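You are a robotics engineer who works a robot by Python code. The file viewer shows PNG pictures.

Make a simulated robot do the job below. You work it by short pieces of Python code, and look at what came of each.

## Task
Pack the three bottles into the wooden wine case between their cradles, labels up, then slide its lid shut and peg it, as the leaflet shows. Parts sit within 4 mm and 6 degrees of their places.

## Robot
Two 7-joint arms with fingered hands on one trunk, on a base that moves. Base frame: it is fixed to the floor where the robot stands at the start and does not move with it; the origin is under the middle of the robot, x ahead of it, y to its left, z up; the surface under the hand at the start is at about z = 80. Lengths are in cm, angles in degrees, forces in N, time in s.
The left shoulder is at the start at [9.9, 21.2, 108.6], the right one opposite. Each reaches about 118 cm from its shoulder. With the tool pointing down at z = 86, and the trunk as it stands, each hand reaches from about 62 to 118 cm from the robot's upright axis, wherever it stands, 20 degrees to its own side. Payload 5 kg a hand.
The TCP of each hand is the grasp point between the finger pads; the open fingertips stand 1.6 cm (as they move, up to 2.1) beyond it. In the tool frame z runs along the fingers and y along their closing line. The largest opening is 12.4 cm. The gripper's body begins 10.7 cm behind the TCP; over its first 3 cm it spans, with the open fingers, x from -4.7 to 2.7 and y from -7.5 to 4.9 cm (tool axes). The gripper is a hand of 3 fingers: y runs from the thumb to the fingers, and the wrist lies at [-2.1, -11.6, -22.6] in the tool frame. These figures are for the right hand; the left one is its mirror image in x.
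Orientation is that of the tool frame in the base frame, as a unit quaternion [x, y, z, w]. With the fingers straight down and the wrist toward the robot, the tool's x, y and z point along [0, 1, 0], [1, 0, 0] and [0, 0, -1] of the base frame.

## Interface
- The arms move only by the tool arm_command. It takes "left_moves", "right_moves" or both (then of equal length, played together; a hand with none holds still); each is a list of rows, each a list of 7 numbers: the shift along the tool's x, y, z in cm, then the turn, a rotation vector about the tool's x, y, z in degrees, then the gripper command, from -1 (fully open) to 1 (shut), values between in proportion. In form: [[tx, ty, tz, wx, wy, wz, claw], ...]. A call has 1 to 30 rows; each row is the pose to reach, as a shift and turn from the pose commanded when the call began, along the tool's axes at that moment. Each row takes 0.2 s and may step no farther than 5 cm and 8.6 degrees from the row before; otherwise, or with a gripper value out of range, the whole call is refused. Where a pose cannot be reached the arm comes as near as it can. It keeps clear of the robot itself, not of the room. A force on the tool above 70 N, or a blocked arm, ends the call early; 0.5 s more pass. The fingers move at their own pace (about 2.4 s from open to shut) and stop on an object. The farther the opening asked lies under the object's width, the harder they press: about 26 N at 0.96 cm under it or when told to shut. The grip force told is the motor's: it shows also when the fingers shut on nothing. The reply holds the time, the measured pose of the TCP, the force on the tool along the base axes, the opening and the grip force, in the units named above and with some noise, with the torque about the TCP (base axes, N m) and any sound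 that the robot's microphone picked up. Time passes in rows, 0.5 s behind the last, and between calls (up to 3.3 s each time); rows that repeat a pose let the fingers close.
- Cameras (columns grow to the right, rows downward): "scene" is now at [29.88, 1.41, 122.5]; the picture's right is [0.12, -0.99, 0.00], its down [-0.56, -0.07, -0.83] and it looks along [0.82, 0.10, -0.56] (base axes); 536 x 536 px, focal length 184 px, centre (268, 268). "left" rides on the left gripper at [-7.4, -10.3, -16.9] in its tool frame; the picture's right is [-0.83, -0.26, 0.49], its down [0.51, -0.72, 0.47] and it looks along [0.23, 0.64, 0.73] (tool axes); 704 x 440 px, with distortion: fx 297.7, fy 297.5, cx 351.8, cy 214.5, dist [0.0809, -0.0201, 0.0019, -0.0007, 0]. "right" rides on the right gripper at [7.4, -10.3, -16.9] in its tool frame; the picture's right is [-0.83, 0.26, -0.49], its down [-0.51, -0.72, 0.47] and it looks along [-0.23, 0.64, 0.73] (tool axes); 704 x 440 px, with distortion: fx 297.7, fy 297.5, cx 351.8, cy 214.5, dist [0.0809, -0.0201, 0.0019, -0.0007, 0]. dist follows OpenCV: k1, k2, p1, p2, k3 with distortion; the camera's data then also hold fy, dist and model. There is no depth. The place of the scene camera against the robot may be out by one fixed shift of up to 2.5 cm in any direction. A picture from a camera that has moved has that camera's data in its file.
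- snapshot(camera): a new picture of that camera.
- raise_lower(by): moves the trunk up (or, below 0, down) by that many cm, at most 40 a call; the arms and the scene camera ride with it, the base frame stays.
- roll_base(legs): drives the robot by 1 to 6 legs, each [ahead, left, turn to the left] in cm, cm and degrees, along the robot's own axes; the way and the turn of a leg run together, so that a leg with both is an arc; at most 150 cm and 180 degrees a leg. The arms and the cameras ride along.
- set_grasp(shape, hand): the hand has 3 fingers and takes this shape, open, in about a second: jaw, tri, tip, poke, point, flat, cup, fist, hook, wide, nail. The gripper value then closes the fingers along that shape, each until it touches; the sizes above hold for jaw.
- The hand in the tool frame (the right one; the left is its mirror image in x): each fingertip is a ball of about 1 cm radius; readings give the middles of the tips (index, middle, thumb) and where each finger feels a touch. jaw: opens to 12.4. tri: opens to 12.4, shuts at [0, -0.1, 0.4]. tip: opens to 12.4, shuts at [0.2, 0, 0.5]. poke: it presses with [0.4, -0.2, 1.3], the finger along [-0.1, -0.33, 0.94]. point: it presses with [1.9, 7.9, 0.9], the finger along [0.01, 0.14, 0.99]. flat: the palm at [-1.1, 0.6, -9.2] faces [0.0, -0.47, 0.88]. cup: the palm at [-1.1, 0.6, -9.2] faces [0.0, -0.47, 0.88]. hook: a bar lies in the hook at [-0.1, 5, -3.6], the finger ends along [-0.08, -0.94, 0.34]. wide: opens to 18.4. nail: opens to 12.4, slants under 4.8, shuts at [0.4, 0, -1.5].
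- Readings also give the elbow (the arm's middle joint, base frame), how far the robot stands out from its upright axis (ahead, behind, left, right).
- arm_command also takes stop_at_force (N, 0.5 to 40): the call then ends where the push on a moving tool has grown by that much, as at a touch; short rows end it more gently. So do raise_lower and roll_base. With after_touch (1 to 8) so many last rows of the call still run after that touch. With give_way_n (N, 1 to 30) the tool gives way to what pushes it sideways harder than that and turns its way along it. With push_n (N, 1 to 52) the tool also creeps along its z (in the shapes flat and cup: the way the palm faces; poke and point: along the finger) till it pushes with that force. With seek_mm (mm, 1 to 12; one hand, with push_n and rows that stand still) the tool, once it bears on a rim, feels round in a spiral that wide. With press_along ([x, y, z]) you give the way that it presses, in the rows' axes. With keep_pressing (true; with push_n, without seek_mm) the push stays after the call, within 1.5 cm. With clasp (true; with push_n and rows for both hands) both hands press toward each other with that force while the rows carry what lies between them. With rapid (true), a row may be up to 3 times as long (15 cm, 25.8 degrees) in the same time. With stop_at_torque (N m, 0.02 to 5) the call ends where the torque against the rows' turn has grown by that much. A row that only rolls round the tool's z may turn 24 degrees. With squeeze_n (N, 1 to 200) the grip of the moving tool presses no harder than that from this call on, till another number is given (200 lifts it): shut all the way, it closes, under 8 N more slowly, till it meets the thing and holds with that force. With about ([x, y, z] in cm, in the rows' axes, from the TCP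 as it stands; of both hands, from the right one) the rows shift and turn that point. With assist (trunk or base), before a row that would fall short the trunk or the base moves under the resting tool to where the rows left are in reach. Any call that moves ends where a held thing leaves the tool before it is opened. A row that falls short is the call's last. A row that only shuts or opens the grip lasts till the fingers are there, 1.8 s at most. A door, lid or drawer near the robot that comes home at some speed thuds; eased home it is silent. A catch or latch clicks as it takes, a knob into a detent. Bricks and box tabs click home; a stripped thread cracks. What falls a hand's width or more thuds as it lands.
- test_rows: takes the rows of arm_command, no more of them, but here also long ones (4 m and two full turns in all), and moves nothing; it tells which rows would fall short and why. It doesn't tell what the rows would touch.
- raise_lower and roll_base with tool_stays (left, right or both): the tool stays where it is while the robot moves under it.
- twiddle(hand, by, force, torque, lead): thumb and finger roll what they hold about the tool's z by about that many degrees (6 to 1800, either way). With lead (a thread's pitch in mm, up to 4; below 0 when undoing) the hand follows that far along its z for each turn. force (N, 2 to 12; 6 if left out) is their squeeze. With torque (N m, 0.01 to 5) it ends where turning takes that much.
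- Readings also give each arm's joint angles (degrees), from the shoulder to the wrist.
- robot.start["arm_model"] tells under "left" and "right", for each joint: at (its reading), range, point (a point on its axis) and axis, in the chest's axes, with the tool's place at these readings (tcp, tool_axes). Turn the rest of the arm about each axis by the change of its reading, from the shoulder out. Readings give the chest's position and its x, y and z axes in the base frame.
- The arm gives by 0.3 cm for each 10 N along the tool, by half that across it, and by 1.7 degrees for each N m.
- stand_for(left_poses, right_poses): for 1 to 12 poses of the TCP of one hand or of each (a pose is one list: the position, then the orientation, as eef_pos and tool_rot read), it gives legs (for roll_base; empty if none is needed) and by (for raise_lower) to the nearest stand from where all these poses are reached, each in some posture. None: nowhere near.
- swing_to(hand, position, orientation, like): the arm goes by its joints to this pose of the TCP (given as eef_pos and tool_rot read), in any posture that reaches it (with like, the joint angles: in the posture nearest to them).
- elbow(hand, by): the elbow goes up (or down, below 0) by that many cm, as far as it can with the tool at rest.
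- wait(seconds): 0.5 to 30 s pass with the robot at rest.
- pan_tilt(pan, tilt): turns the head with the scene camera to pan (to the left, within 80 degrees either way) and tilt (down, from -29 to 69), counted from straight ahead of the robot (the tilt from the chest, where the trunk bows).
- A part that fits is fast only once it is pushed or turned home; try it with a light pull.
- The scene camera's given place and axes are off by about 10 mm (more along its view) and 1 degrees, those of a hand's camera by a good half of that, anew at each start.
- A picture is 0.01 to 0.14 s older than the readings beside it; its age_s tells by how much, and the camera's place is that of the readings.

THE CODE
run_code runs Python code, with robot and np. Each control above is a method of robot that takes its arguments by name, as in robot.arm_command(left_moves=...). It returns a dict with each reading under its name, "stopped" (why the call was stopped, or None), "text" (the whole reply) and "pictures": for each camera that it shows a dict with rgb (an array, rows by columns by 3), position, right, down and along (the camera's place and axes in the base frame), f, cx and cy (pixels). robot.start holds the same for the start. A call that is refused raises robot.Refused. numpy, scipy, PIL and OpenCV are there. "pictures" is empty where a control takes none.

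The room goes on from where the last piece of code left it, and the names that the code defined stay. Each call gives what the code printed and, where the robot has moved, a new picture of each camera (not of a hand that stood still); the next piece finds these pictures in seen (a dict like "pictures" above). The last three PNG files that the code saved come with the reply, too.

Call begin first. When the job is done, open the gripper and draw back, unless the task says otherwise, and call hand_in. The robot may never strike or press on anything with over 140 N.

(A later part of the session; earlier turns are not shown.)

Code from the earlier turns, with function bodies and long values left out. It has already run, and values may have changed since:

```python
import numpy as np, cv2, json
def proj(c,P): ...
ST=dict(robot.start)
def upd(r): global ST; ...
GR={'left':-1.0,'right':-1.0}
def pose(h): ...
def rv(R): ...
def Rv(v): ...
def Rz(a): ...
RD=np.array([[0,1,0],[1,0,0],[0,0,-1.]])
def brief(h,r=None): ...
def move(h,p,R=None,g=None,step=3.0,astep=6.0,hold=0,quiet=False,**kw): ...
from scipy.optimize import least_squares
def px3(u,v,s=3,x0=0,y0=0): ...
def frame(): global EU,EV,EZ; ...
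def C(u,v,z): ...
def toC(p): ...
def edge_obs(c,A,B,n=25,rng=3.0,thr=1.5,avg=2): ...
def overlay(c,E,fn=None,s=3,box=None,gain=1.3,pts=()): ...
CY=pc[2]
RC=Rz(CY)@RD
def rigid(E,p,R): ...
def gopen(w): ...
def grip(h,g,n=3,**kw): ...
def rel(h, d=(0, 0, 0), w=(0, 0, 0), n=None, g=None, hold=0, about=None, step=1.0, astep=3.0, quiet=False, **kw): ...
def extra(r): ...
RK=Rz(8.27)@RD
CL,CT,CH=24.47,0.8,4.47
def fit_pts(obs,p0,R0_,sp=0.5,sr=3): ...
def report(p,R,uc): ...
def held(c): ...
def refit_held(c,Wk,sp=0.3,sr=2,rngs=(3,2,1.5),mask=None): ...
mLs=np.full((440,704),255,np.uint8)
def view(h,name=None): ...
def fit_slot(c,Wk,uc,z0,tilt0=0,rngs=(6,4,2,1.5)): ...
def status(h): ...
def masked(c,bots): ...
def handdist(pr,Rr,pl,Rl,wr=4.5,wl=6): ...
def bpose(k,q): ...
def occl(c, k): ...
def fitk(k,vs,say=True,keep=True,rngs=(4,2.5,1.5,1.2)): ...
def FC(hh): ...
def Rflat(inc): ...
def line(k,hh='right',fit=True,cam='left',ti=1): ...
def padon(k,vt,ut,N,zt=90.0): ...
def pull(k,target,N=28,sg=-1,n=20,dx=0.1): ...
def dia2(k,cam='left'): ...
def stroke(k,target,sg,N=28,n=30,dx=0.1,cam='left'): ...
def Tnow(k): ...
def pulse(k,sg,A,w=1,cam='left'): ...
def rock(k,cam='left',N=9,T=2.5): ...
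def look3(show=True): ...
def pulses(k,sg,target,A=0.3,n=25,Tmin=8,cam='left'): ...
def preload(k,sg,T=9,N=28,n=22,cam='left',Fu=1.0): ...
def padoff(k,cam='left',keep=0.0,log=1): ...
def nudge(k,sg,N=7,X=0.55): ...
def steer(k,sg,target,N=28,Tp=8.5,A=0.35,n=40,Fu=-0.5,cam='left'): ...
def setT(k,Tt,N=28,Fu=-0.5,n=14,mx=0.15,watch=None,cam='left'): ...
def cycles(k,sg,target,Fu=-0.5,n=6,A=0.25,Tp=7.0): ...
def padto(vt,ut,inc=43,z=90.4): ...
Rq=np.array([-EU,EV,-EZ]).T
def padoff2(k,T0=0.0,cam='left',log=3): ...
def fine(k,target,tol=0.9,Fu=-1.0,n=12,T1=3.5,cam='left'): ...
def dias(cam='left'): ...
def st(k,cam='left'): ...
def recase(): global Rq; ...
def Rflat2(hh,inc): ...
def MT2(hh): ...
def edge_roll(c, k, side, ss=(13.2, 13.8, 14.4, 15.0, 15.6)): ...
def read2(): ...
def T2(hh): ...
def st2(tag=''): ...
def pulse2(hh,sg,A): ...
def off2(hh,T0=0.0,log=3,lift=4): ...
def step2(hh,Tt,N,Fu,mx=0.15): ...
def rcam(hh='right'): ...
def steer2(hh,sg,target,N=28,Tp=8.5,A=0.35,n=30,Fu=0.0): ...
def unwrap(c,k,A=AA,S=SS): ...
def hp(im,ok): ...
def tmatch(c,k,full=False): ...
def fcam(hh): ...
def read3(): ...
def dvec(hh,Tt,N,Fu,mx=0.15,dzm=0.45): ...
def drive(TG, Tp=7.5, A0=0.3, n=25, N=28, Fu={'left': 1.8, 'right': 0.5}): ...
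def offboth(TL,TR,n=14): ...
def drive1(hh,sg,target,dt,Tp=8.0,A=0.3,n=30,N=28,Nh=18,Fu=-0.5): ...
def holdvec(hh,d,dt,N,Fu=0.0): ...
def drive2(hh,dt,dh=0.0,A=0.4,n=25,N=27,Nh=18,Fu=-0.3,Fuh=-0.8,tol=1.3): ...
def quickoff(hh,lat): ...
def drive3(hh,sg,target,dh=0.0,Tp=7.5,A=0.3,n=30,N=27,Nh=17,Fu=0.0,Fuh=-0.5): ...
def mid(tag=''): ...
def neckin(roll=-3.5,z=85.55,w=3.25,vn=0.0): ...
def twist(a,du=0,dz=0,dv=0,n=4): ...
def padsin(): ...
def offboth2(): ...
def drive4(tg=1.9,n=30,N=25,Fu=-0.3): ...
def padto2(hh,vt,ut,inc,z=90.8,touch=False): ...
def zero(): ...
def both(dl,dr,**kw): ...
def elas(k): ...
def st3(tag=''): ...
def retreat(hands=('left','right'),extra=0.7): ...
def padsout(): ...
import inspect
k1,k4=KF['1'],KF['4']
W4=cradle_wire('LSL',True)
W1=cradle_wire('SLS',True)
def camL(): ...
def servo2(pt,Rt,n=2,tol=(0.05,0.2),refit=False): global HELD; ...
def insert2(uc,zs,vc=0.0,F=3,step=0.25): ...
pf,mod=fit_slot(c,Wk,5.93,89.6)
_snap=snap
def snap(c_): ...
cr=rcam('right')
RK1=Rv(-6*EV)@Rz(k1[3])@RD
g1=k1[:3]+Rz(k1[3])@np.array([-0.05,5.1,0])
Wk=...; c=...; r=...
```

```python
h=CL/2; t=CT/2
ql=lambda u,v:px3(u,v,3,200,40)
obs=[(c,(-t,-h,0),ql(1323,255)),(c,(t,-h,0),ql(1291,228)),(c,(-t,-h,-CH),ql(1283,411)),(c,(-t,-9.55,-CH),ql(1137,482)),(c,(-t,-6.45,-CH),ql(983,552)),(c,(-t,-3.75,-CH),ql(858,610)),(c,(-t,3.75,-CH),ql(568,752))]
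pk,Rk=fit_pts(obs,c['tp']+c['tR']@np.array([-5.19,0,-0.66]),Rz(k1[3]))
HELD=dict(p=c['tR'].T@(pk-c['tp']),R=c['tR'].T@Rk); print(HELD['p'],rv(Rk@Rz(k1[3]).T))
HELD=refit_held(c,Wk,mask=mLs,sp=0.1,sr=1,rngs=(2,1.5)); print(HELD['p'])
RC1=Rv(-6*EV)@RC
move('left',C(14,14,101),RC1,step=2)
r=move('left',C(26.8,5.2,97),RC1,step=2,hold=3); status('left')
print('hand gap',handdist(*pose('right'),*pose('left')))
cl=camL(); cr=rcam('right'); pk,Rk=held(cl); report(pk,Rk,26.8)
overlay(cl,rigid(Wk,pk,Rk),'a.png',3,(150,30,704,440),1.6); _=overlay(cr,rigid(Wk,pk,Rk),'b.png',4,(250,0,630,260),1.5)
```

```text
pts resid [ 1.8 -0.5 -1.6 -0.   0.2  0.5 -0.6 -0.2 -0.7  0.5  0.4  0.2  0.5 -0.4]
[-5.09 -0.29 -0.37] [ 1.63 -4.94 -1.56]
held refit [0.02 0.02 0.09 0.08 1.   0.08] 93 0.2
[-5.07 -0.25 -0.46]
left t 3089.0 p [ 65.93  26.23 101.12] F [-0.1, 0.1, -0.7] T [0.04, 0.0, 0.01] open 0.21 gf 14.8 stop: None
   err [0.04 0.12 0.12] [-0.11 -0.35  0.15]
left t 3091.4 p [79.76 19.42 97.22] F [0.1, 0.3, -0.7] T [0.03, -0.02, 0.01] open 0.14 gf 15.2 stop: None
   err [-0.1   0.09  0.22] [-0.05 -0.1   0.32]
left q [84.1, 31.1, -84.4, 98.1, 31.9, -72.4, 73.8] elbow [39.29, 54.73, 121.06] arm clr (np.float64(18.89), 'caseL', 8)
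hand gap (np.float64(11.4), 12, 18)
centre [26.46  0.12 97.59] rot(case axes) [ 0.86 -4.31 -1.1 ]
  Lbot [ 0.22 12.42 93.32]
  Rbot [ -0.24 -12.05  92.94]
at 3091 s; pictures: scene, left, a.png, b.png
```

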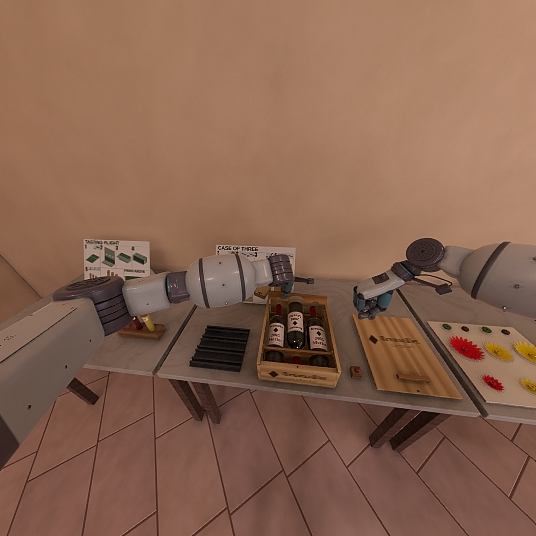

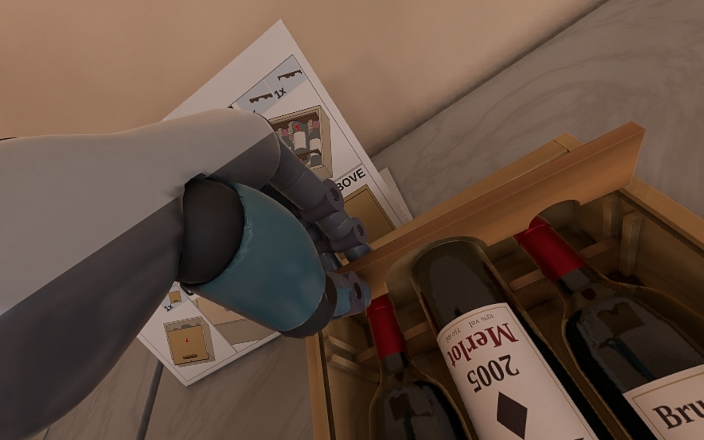

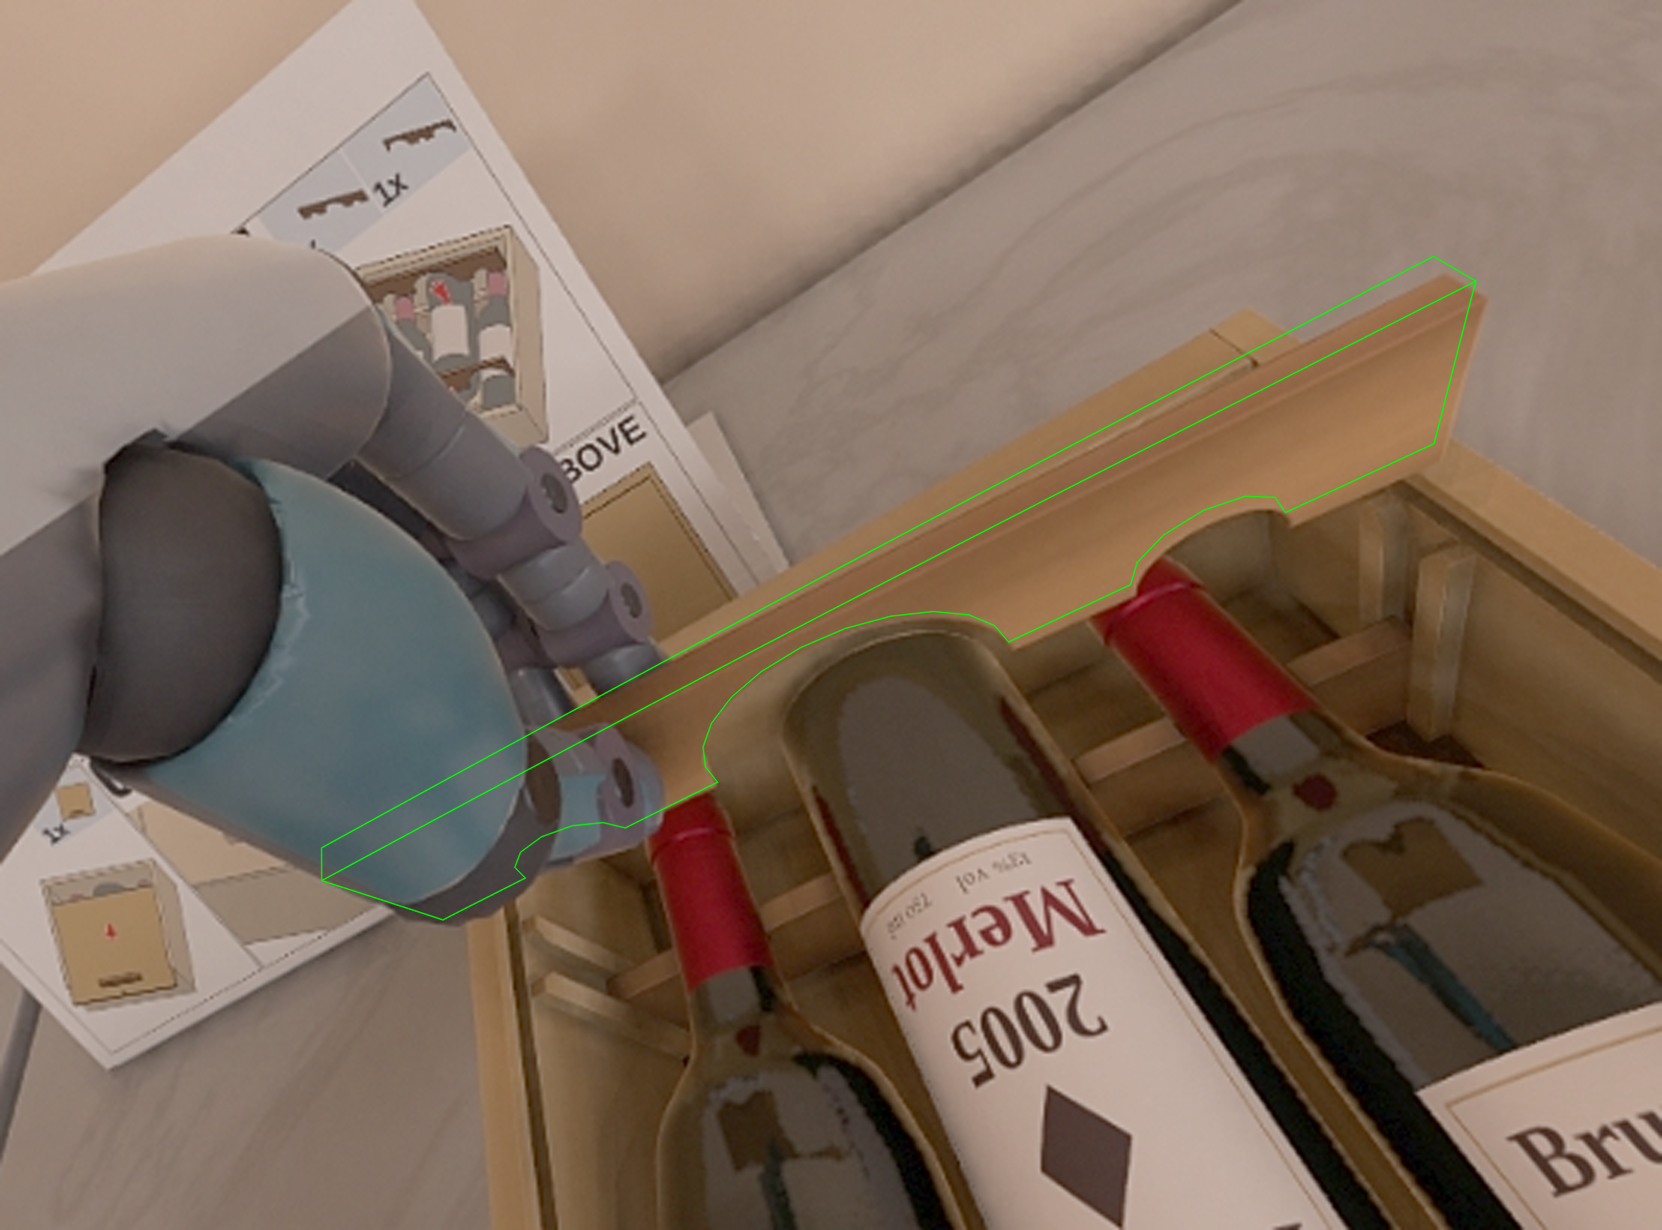

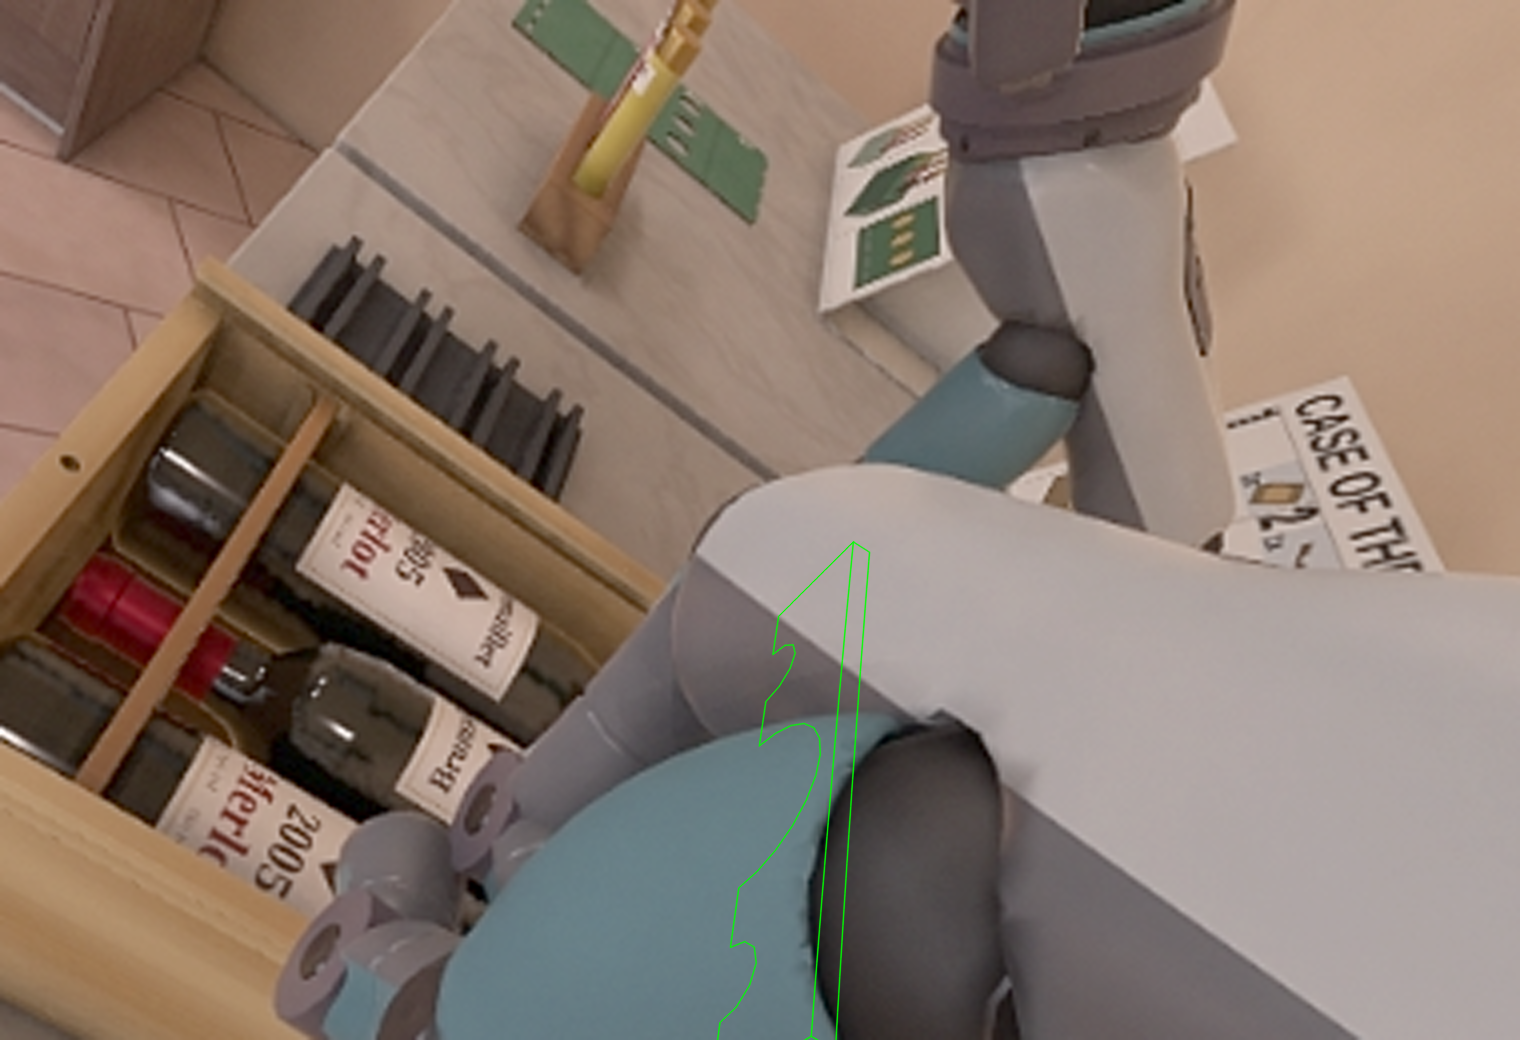

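```python
move('right',C(34,-22,100),Rq,hold=2)
r=upd(robot.wait(seconds=0.5)); extra(r)
cl=camL(); cr=rcam('right')
ql=lambda u,v:px3(u,v,3,150,30)
obs=[(cl,(-t,-h,0),ql(1487,298)),(cl,(t,-h,0),ql(1446,274)),(cl,(-t,-h,-CH),ql(1442,458)),(cl,(-t,-9.55,-CH),ql(1291,525)),(cl,(-t,-3.75,-CH),ql(1014,650)),(cl,(-t,3.75,-CH),ql(716,786))]
pk,Rk=fit_pts(obs,*held(cl))
HELD=dict(p=cl['tR'].T@(pk-cl['tp']),R=cl['tR'].T@Rk); print(HELD['p'])
HELD=refit_held(cl,Wk,mask=mLs,sp=0.1,sr=1,rngs=(2,1.5)); print(HELD['p'])
pk,Rk=held(cl); report(pk,Rk,26.8)
overlay(cl,rigid(Wk,pk,Rk),'a.png',3,(150,30,704,440),1.6); _=overlay(cr,rigid(Wk,pk,Rk),'b.png',4,(100,0,480,260),1.5)
```

```text
right t 3093.7 p [90.96 -6.35 99.96] F [0.5, 0.4, -0.3] T [0.0, 0.02, 0.0] open 0.0 gf 0.1 stop: None
   err [-0.09  0.14 -0.04] [ 0.01 -0.11  0.11]
  | left_mean force: [0.35, 0.01, -0.59]
  | left_fingertips: [[-1.42, 0.86, 0.52], [1.22, 0.88, 0.35], [0.07, -1.32, 0.42]]
  | left_touch: [[-1.2, 0.27, 0.53], [1.39, 0.28, 0.39], [-0.08, -0.66, 0.36]]
  | right_mean force: [-0.02, 0.2, 0.28]
  | right_fingertips: [[0.78, -0.57, -7.03], [-1.4, -0.94, -6.88], [2.73, 2.12, -2.36]]
pts resid [ 0.3  0.  -0.1 -0.5 -0.2  0.4  0.1  0.2 -0.7  0.1  0.6 -0.1]
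[-5.09 -0.37 -0.37]
held refit [-0.02 -0.    0.01 -0.13  0.15 -0.67] 95 0.32
[-5.1  -0.39 -0.38]
centre [26.33  0.04 97.49] rot(case axes) [ 1.43 -4.11 -2.42]
  Lbot [ 0.35 12.36 93.35]
  Rbot [ -0.66 -12.08  92.71]
at 3094 s; pictures: scene, right, a.png, b.png
```

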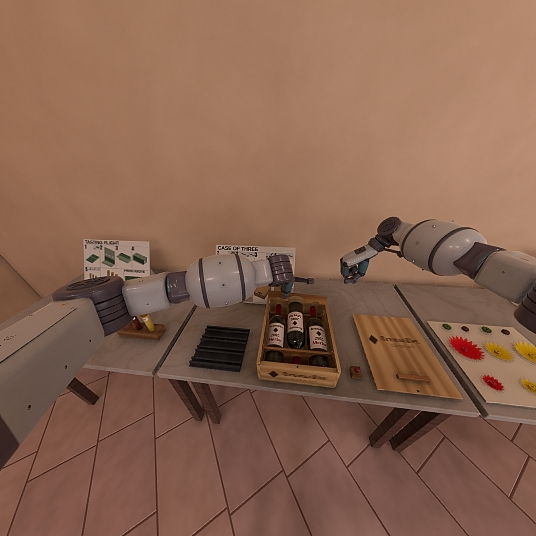

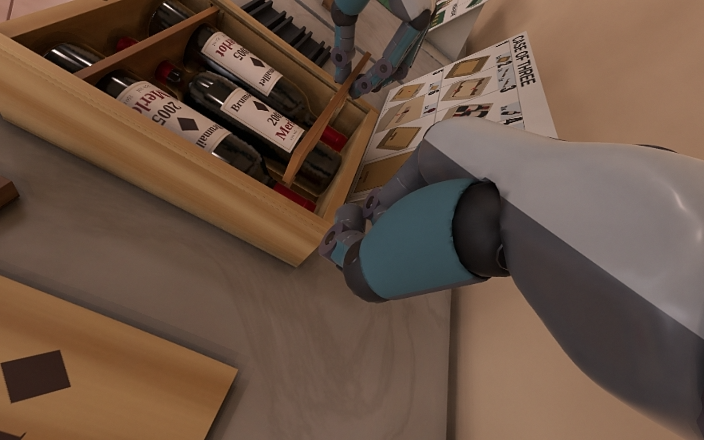

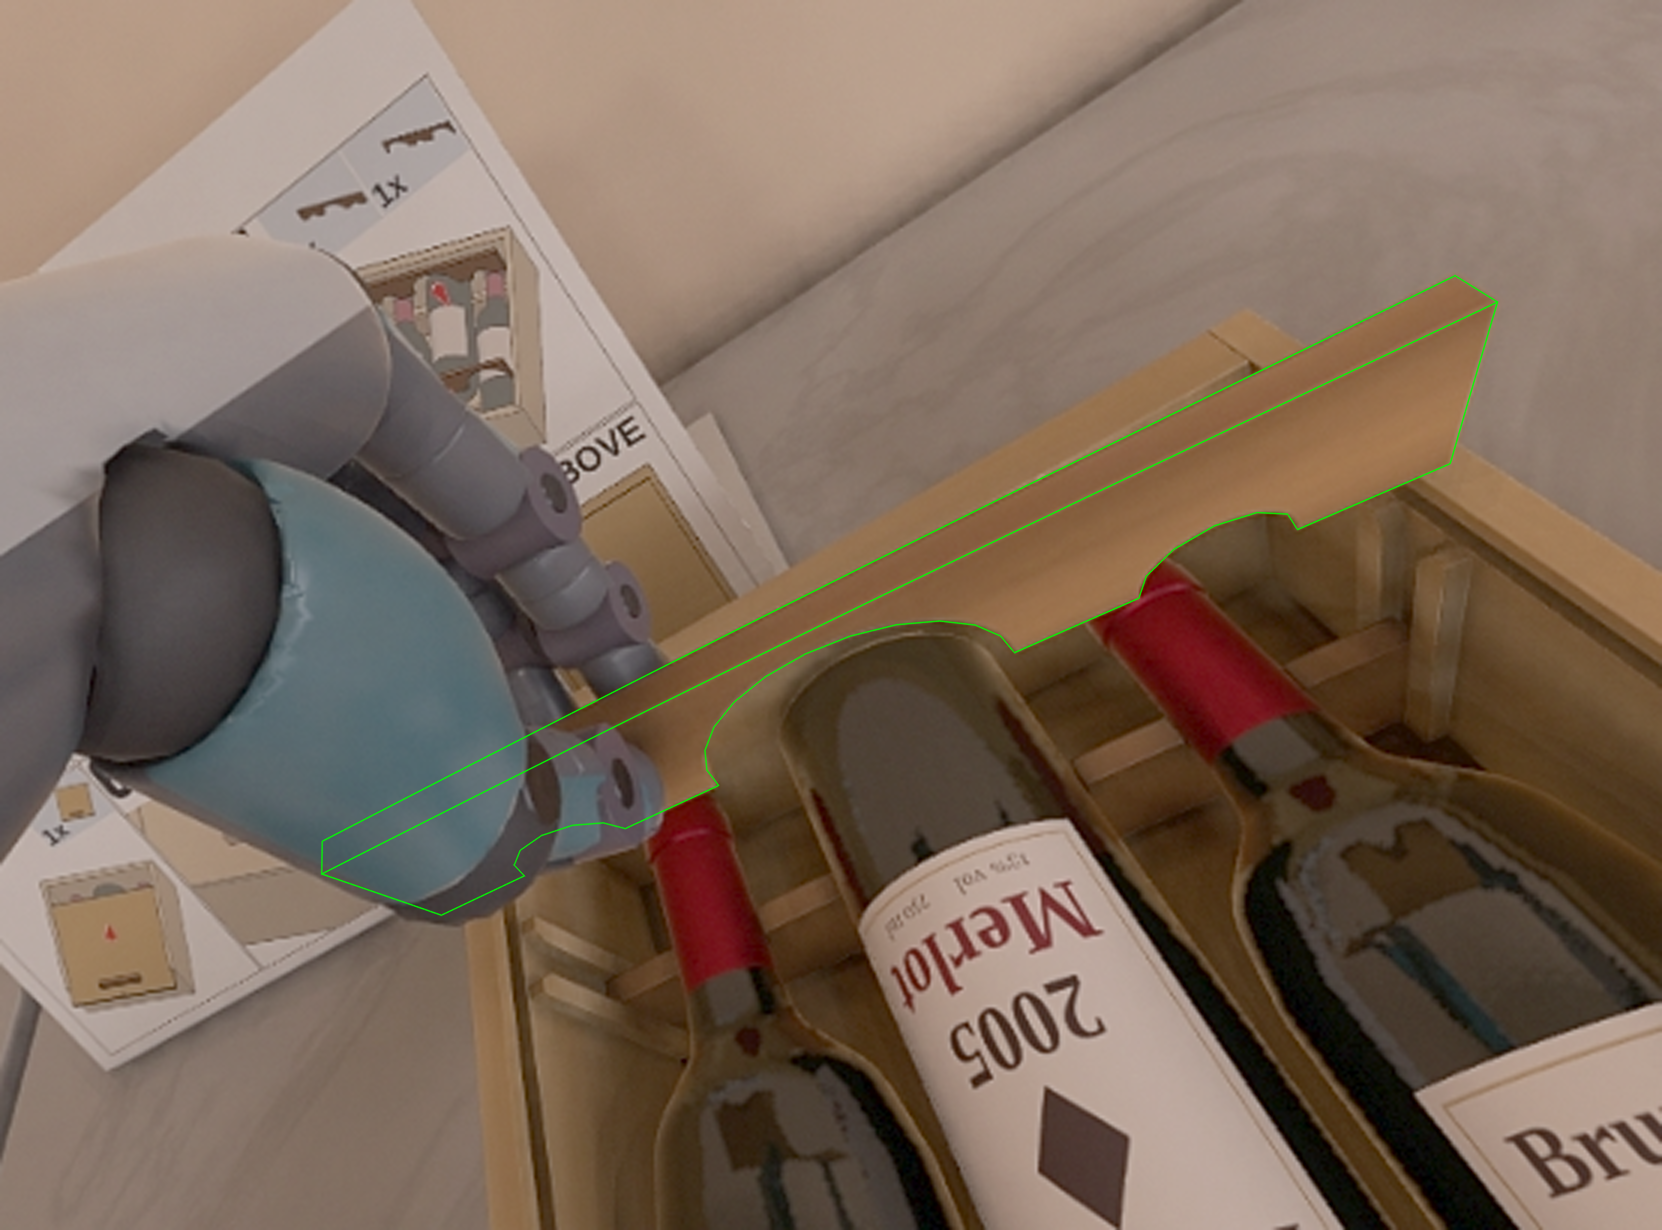

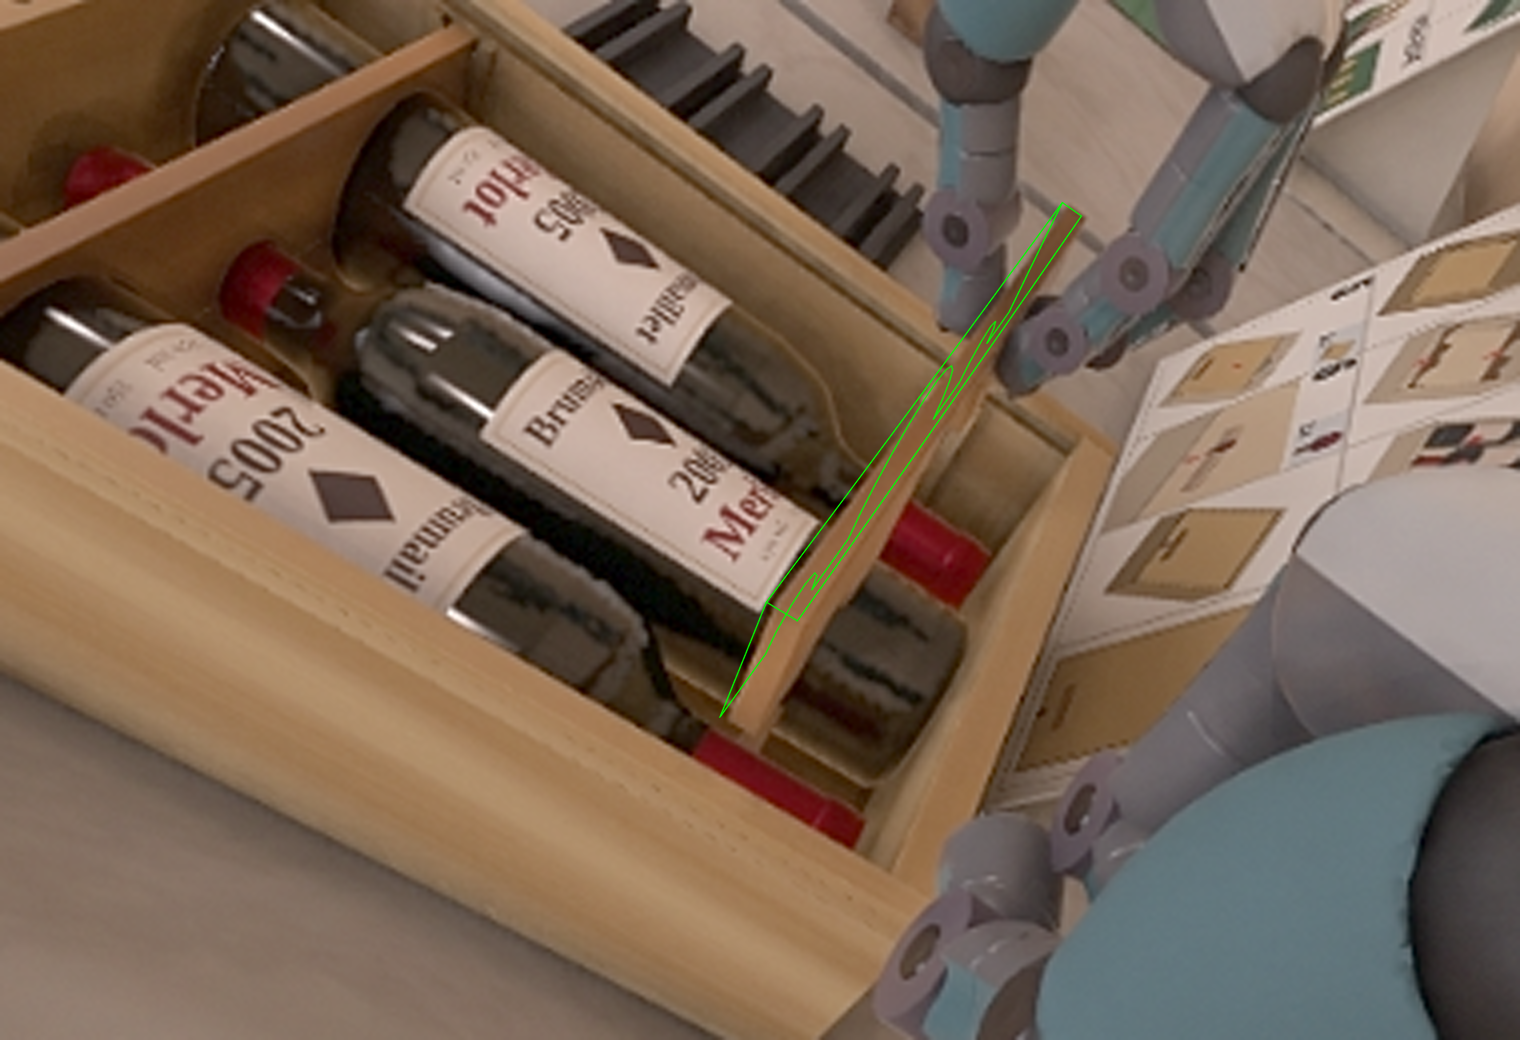

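```python
WR=[(np.array(a,float),np.array(b,float)) for a,b in [((-t,-h,0),(-t,3,0)),((t,-h,0),(t,3,0)),((-t,-h,0),(-t,-h,-CH)),((t,-h,0),(t,-h,-CH)),((-t,-h,-CH),(t,-h,-CH)),((t,7.5,0),(t,h,0)),((-t,7.5,0),(-t,h,0))]]
def refit2(cl,cr,rngs=(2.5,1.5),sp=0.15,sr=2):
    global HELD
    p0,R0_=held(cl); d=np.zeros(6); cl=dict(cl); cl['mask']=mLs
    for rng in rngs:
        obs=[]
        for cc,Wn in((cl,Wk),(cr,WR)):
            o_=[]
            for (a,b),(A,B) in zip(Wn,rigid(Wn,p0+d[:3],Rv(d[3:])@R0_)):
                n=int(np.clip(np.linalg.norm(b-a)*2,2 if cc is cl else 4,14))
                for t_,uv,nr,g in edge_obs(cc,A,B,n,rng,thr=2,avg=1): o_.append((a+(b-a)*t_,uv,nr))
            if len(o_)>2: obs.append([cc]+[np.array([o[i] for o in o_]) for i in range(3)])
        def f(q):
            e=np.concatenate([np.sum((proj(cc,p0+q[:3]+Pl@(Rv(q[3:])@R0_).T)-uv)*nr,1) for cc,Pl,uv,nr in obs]); e=np.sign(e)*0.5*np.sqrt(np.log1p((e/0.5)**2))
            return np.r_[e/0.7,q[:3]/sp,q[3:]/sr]
        res=least_squares(f,d); d=res.x
    print('  refit2',d,[len(o[1]) for o in obs],np.median(np.abs(res.fun[:-6]*0.7)).round(2))
    p,R=p0+d[:3],Rv(d[3:])@R0_; HELD=dict(p=cl['tR'].T@(p-cl['tp']),R=cl['tR'].T@R)
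qr=lambda u,v:px3(u,v,4,100,0)
obs=[(cl,(-t,-h,0),ql(1497,302)),(cl,(t,-h,0),ql(1455,277)),(cl,(-t,-h,-CH),ql(1451,463)),(cl,(-t,-9.55,-CH),ql(1298,529)),(cl,(-t,-3.75,-CH),ql(1015,652)),(cl,(-t,3.75,-CH),ql(717,786)),
     (cr,(-t,-h,-CH),qr(728,722)),(cr,(t,-h,-CH),qr(757,740)),(cr,(-t,-h,0),qr(771,607)),(cr,(t,h,0),qr(1083,218))]
pk,Rk=fit_pts(obs,*held(cl)); HELD=dict(p=cl['tR'].T@(pk-cl['tp']),R=cl['tR'].T@Rk)
refit2(cl,cr); report(*held(cl),26.8)
def servo3(pt,Rt,n=2,tol=(0.05,0.25)):
    for i in range(n+1):
        cl=camL(); cr=rcam('right'); refit2(cl,cr); p,R=held(cl); d=pt-p; w=rv(Rt@R.T)
        print(' off',Rz(CY).T@-d,Rz(CY).T@-w)
        if i==n or (np.abs(d[:2]).max()<tol[0] and abs(d[2])<0.15 and np.abs(w).max()<tol[1]): break
        r=rel('left',d,w,about=p+(pose('left')[0]-cl['tp']),hold=1,step=0.7,astep=1.5,quiet=True)
    return cl,cr
cl,cr=servo3(C(26.8,0.02,91.4+CH),Rz(CY),2)
pk,Rk=held(cl); report(pk,Rk,26.8); print(HELD['p'],ST['left_opening'])
overlay(cl,rigid(Wk,pk,Rk),'a.png',3,(150,30,704,440),1.6); _=overlay(cr,rigid(WR,pk,Rk),'b.png',4,(100,0,480,260),1.5)
```

```text
pts resid [-0.3 -0.1 -0.4 -0.5 -1.1 -0.2 -0.6 -0.3 -0.  -0.4  1.  -0.7 -1.8 -0.2 -2.1 -0.7 -1.2  0.1 -0.7 -0.4]
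  refit2 [ 0.14 -0.01 -0.15 -0.11  0.59 -0.26] [88, 60] 0.34
centre [26.49 -0.04 97.29] rot(case axes) [ 1.57 -3.67 -2.51]
  Lbot [ 0.51 12.29 93.18]
  Rbot [ -0.54 -12.15  92.48]
  refit2 [-0.01  0.01 -0.01 -0.05 -0.07  0.01] [90, 59] 0.35
 off [-0.31 -0.05  1.41] [ 1.51 -3.74 -2.5 ]
  refit2 [-0.04  0.09  0.07 -0.89  0.14 -0.42] [94, 9] 0.24
 off [ 0.24  0.08 -0.  ] [-0.99  0.26 -0.79]
  refit2 [ 0.04 -0.08 -0.04  0.69  0.4   0.47] [88, 60] 0.19
 off [-0.29 -0.1  -0.01] [0.86 0.23 0.78]
centre [26.51 -0.08 95.86] rot(case axes) [0.86 0.23 0.78]
  Lbot [-0.48 12.22 91.57]
  Rbot [ -0.14 -12.25  91.2 ]
[-5.15 -0.25 -0.19] 0.13
at 3096 s; pictures: scene, left, a.png, b.png
```

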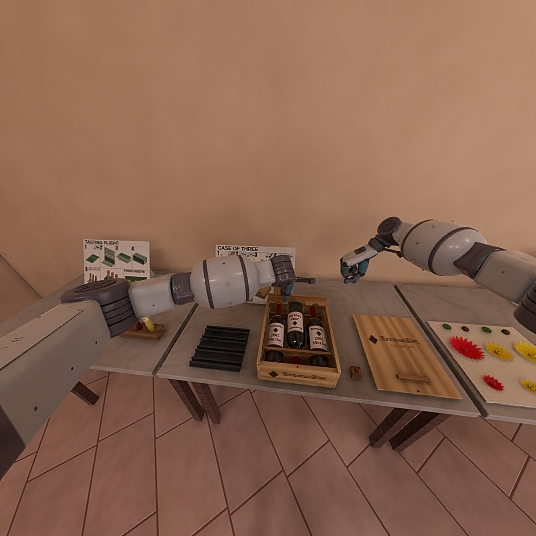

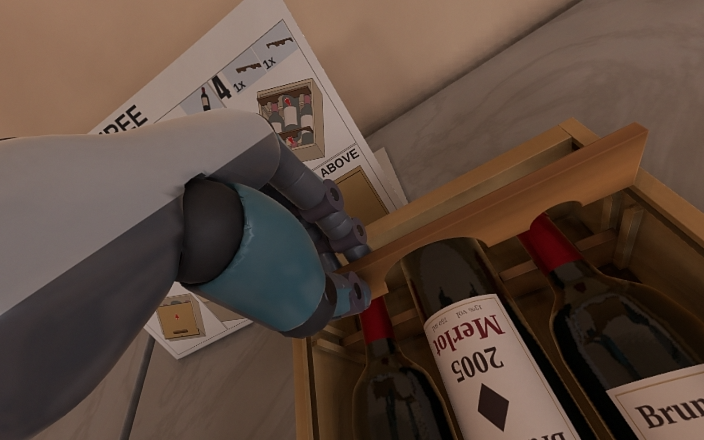

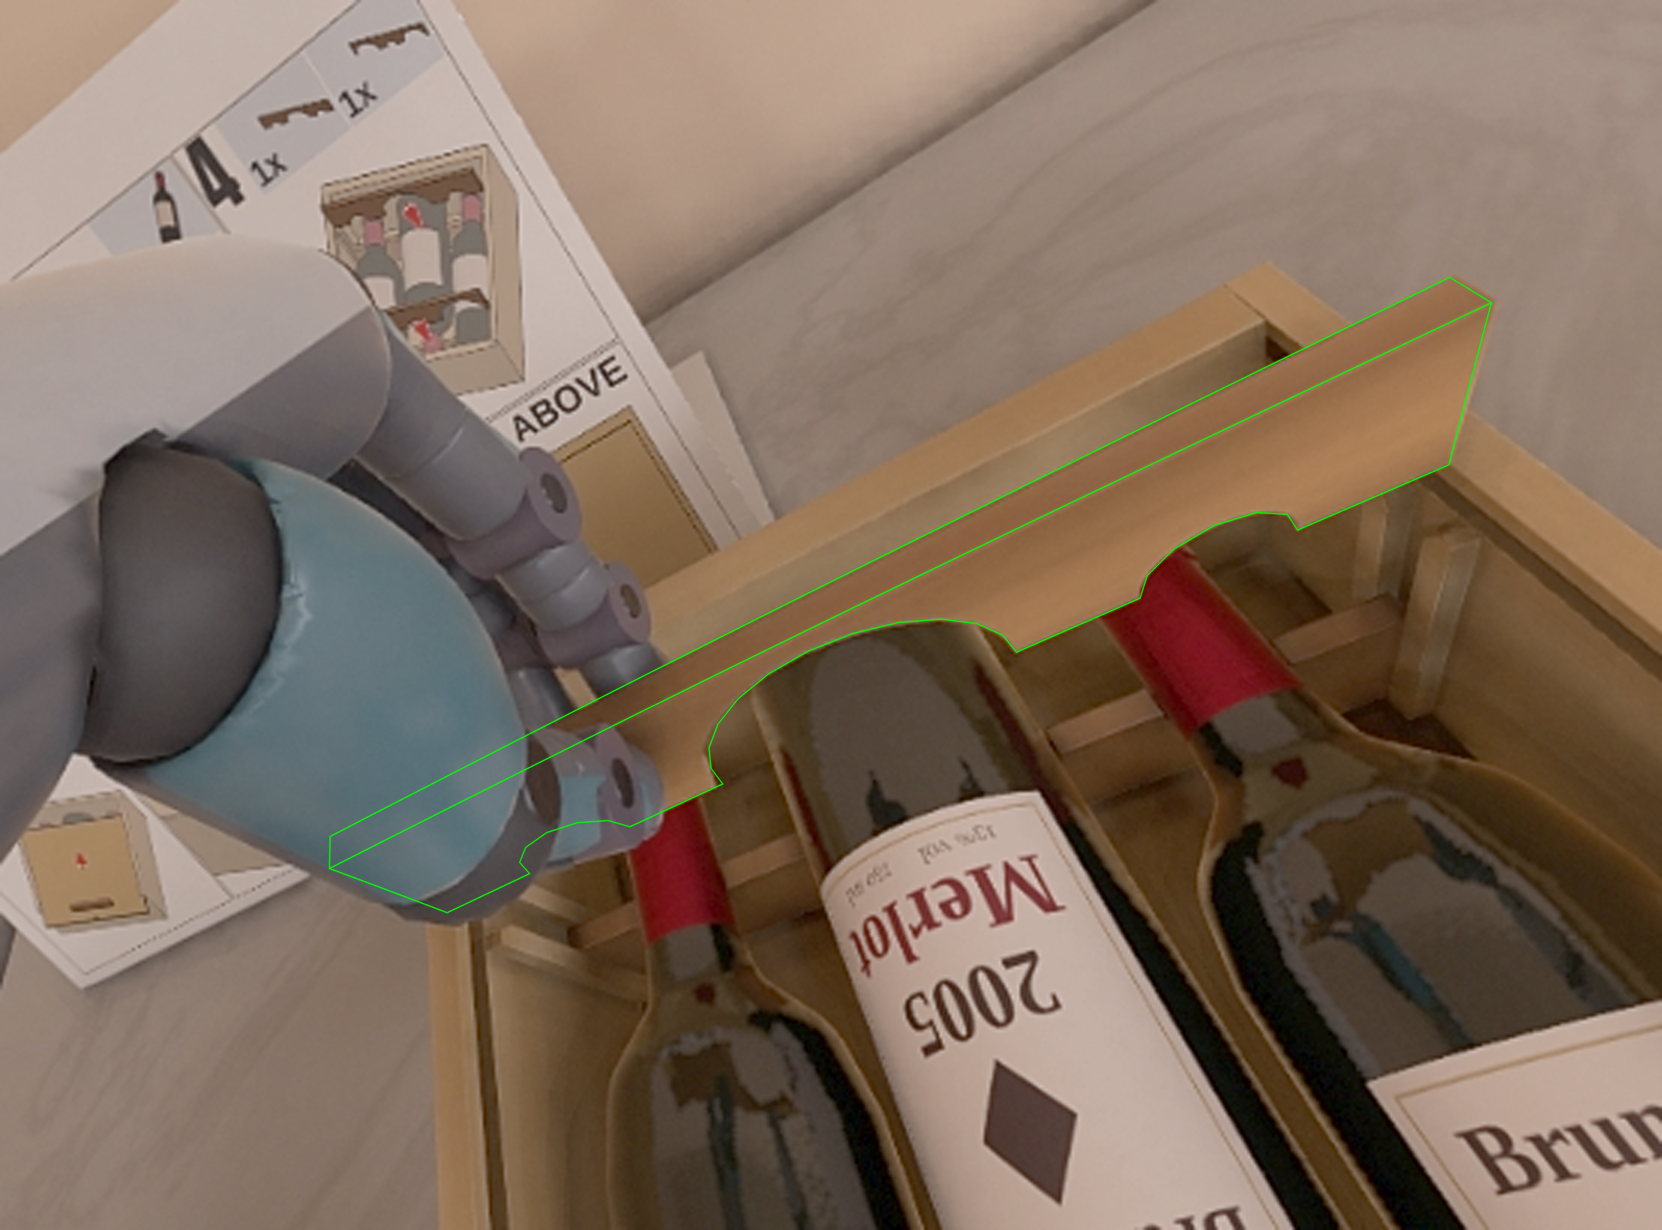

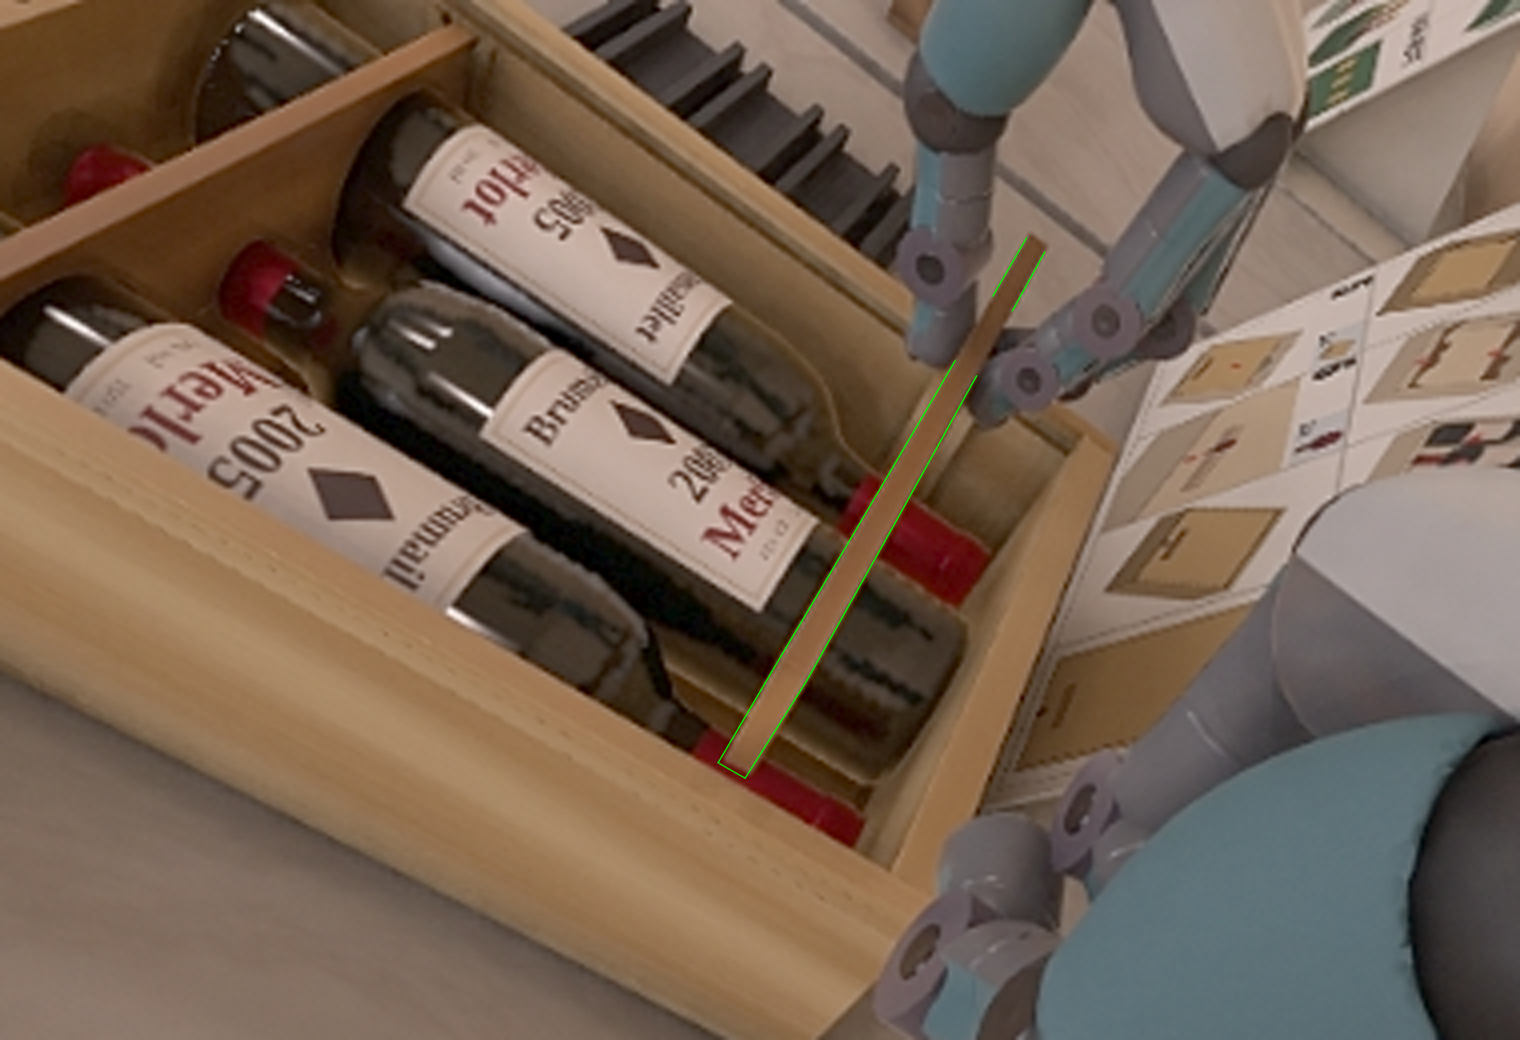

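```python
def step3(uc,zb,vc=0.02,F=3,gain=0.9,look=True):
    global cl,cr
    p,R=held(cl); pt=C(uc,vc,zb+CH); d=pt-p; w=rv(Rz(CY)@R.T); dl=d*[1,1,0]
    if np.abs(dl).max()>0.04 or np.abs(w).max()>0.25:
        rel('left',dl*gain,w*gain,about=p+(pose('left')[0]-cl['tp']),hold=2,quiet=True)
    r=rel('left',d*[0,0,1],step=0.25,hold=4,stop_at_force=F,quiet=True)
    if r['stopped']: print('STOP',r['stopped'][:40]); upd(robot.wait(seconds=0.5))
    print('   F',FC('left'),ST['left_opening'])
    cl=camL(); cr=rcam('right'); refit2(cl,cr); report(*held(cl),uc); return r
r=step3(26.8,91.35)
pk,Rk=held(cl)
if abs(toC(pk)[1])<0.1:
    r=step3(26.8,90.2)
    if not r['stopped']: r=step3(26.8,88.8)
pk,Rk=held(cl); print(HELD['p'])
overlay(cl,rigid(Wk,pk,Rk),'a.png',3,(150,30,704,440),1.6); _=overlay(cr,rigid(WR,pk,Rk),'b.png',4,(100,0,480,260),1.5)
```

```text
F [ 0.03  0.25 -0.16] 0.13
  refit2 [-0.21 -0.02  0.27  0.74 -0.3   0.57] [94, 31] 0.24
centre [26.92  0.09 96.13] rot(case axes) [ 1.09 -0.36  0.58]
  Lbot [ 0.02 12.41 91.89]
  Rbot [  0.27 -12.06  91.43]
   F [-0.08  0.4  -0.46] 0.13
  refit2 [ 0.2   0.02 -0.26 -0.78  0.47 -0.57] [89, 59] 0.21
centre [26.71 -0.05 94.34] rot(case axes) [-0.56  0.76 -0.5 ]
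  Lbot [-0.04 12.14 89.76]
  Rbot [ -0.26 -12.33  90.  ]
   F [-1.05  0.21 -0.01] 0.13
  refit2 [ 0.03 -0.01  0.03 -0.55  1.23  0.14] [87, 56] 0.18
centre [26.71  0.04 93.37] rot(case axes) [-0.83  1.35  0.13]
  Lbot [-0.22 12.21 88.72]
  Rbot [ -0.16 -12.26  89.08]
[-5.16 -0.22 -0.23]
at 3104 s; pictures: scene, left, a.png, b.png
```

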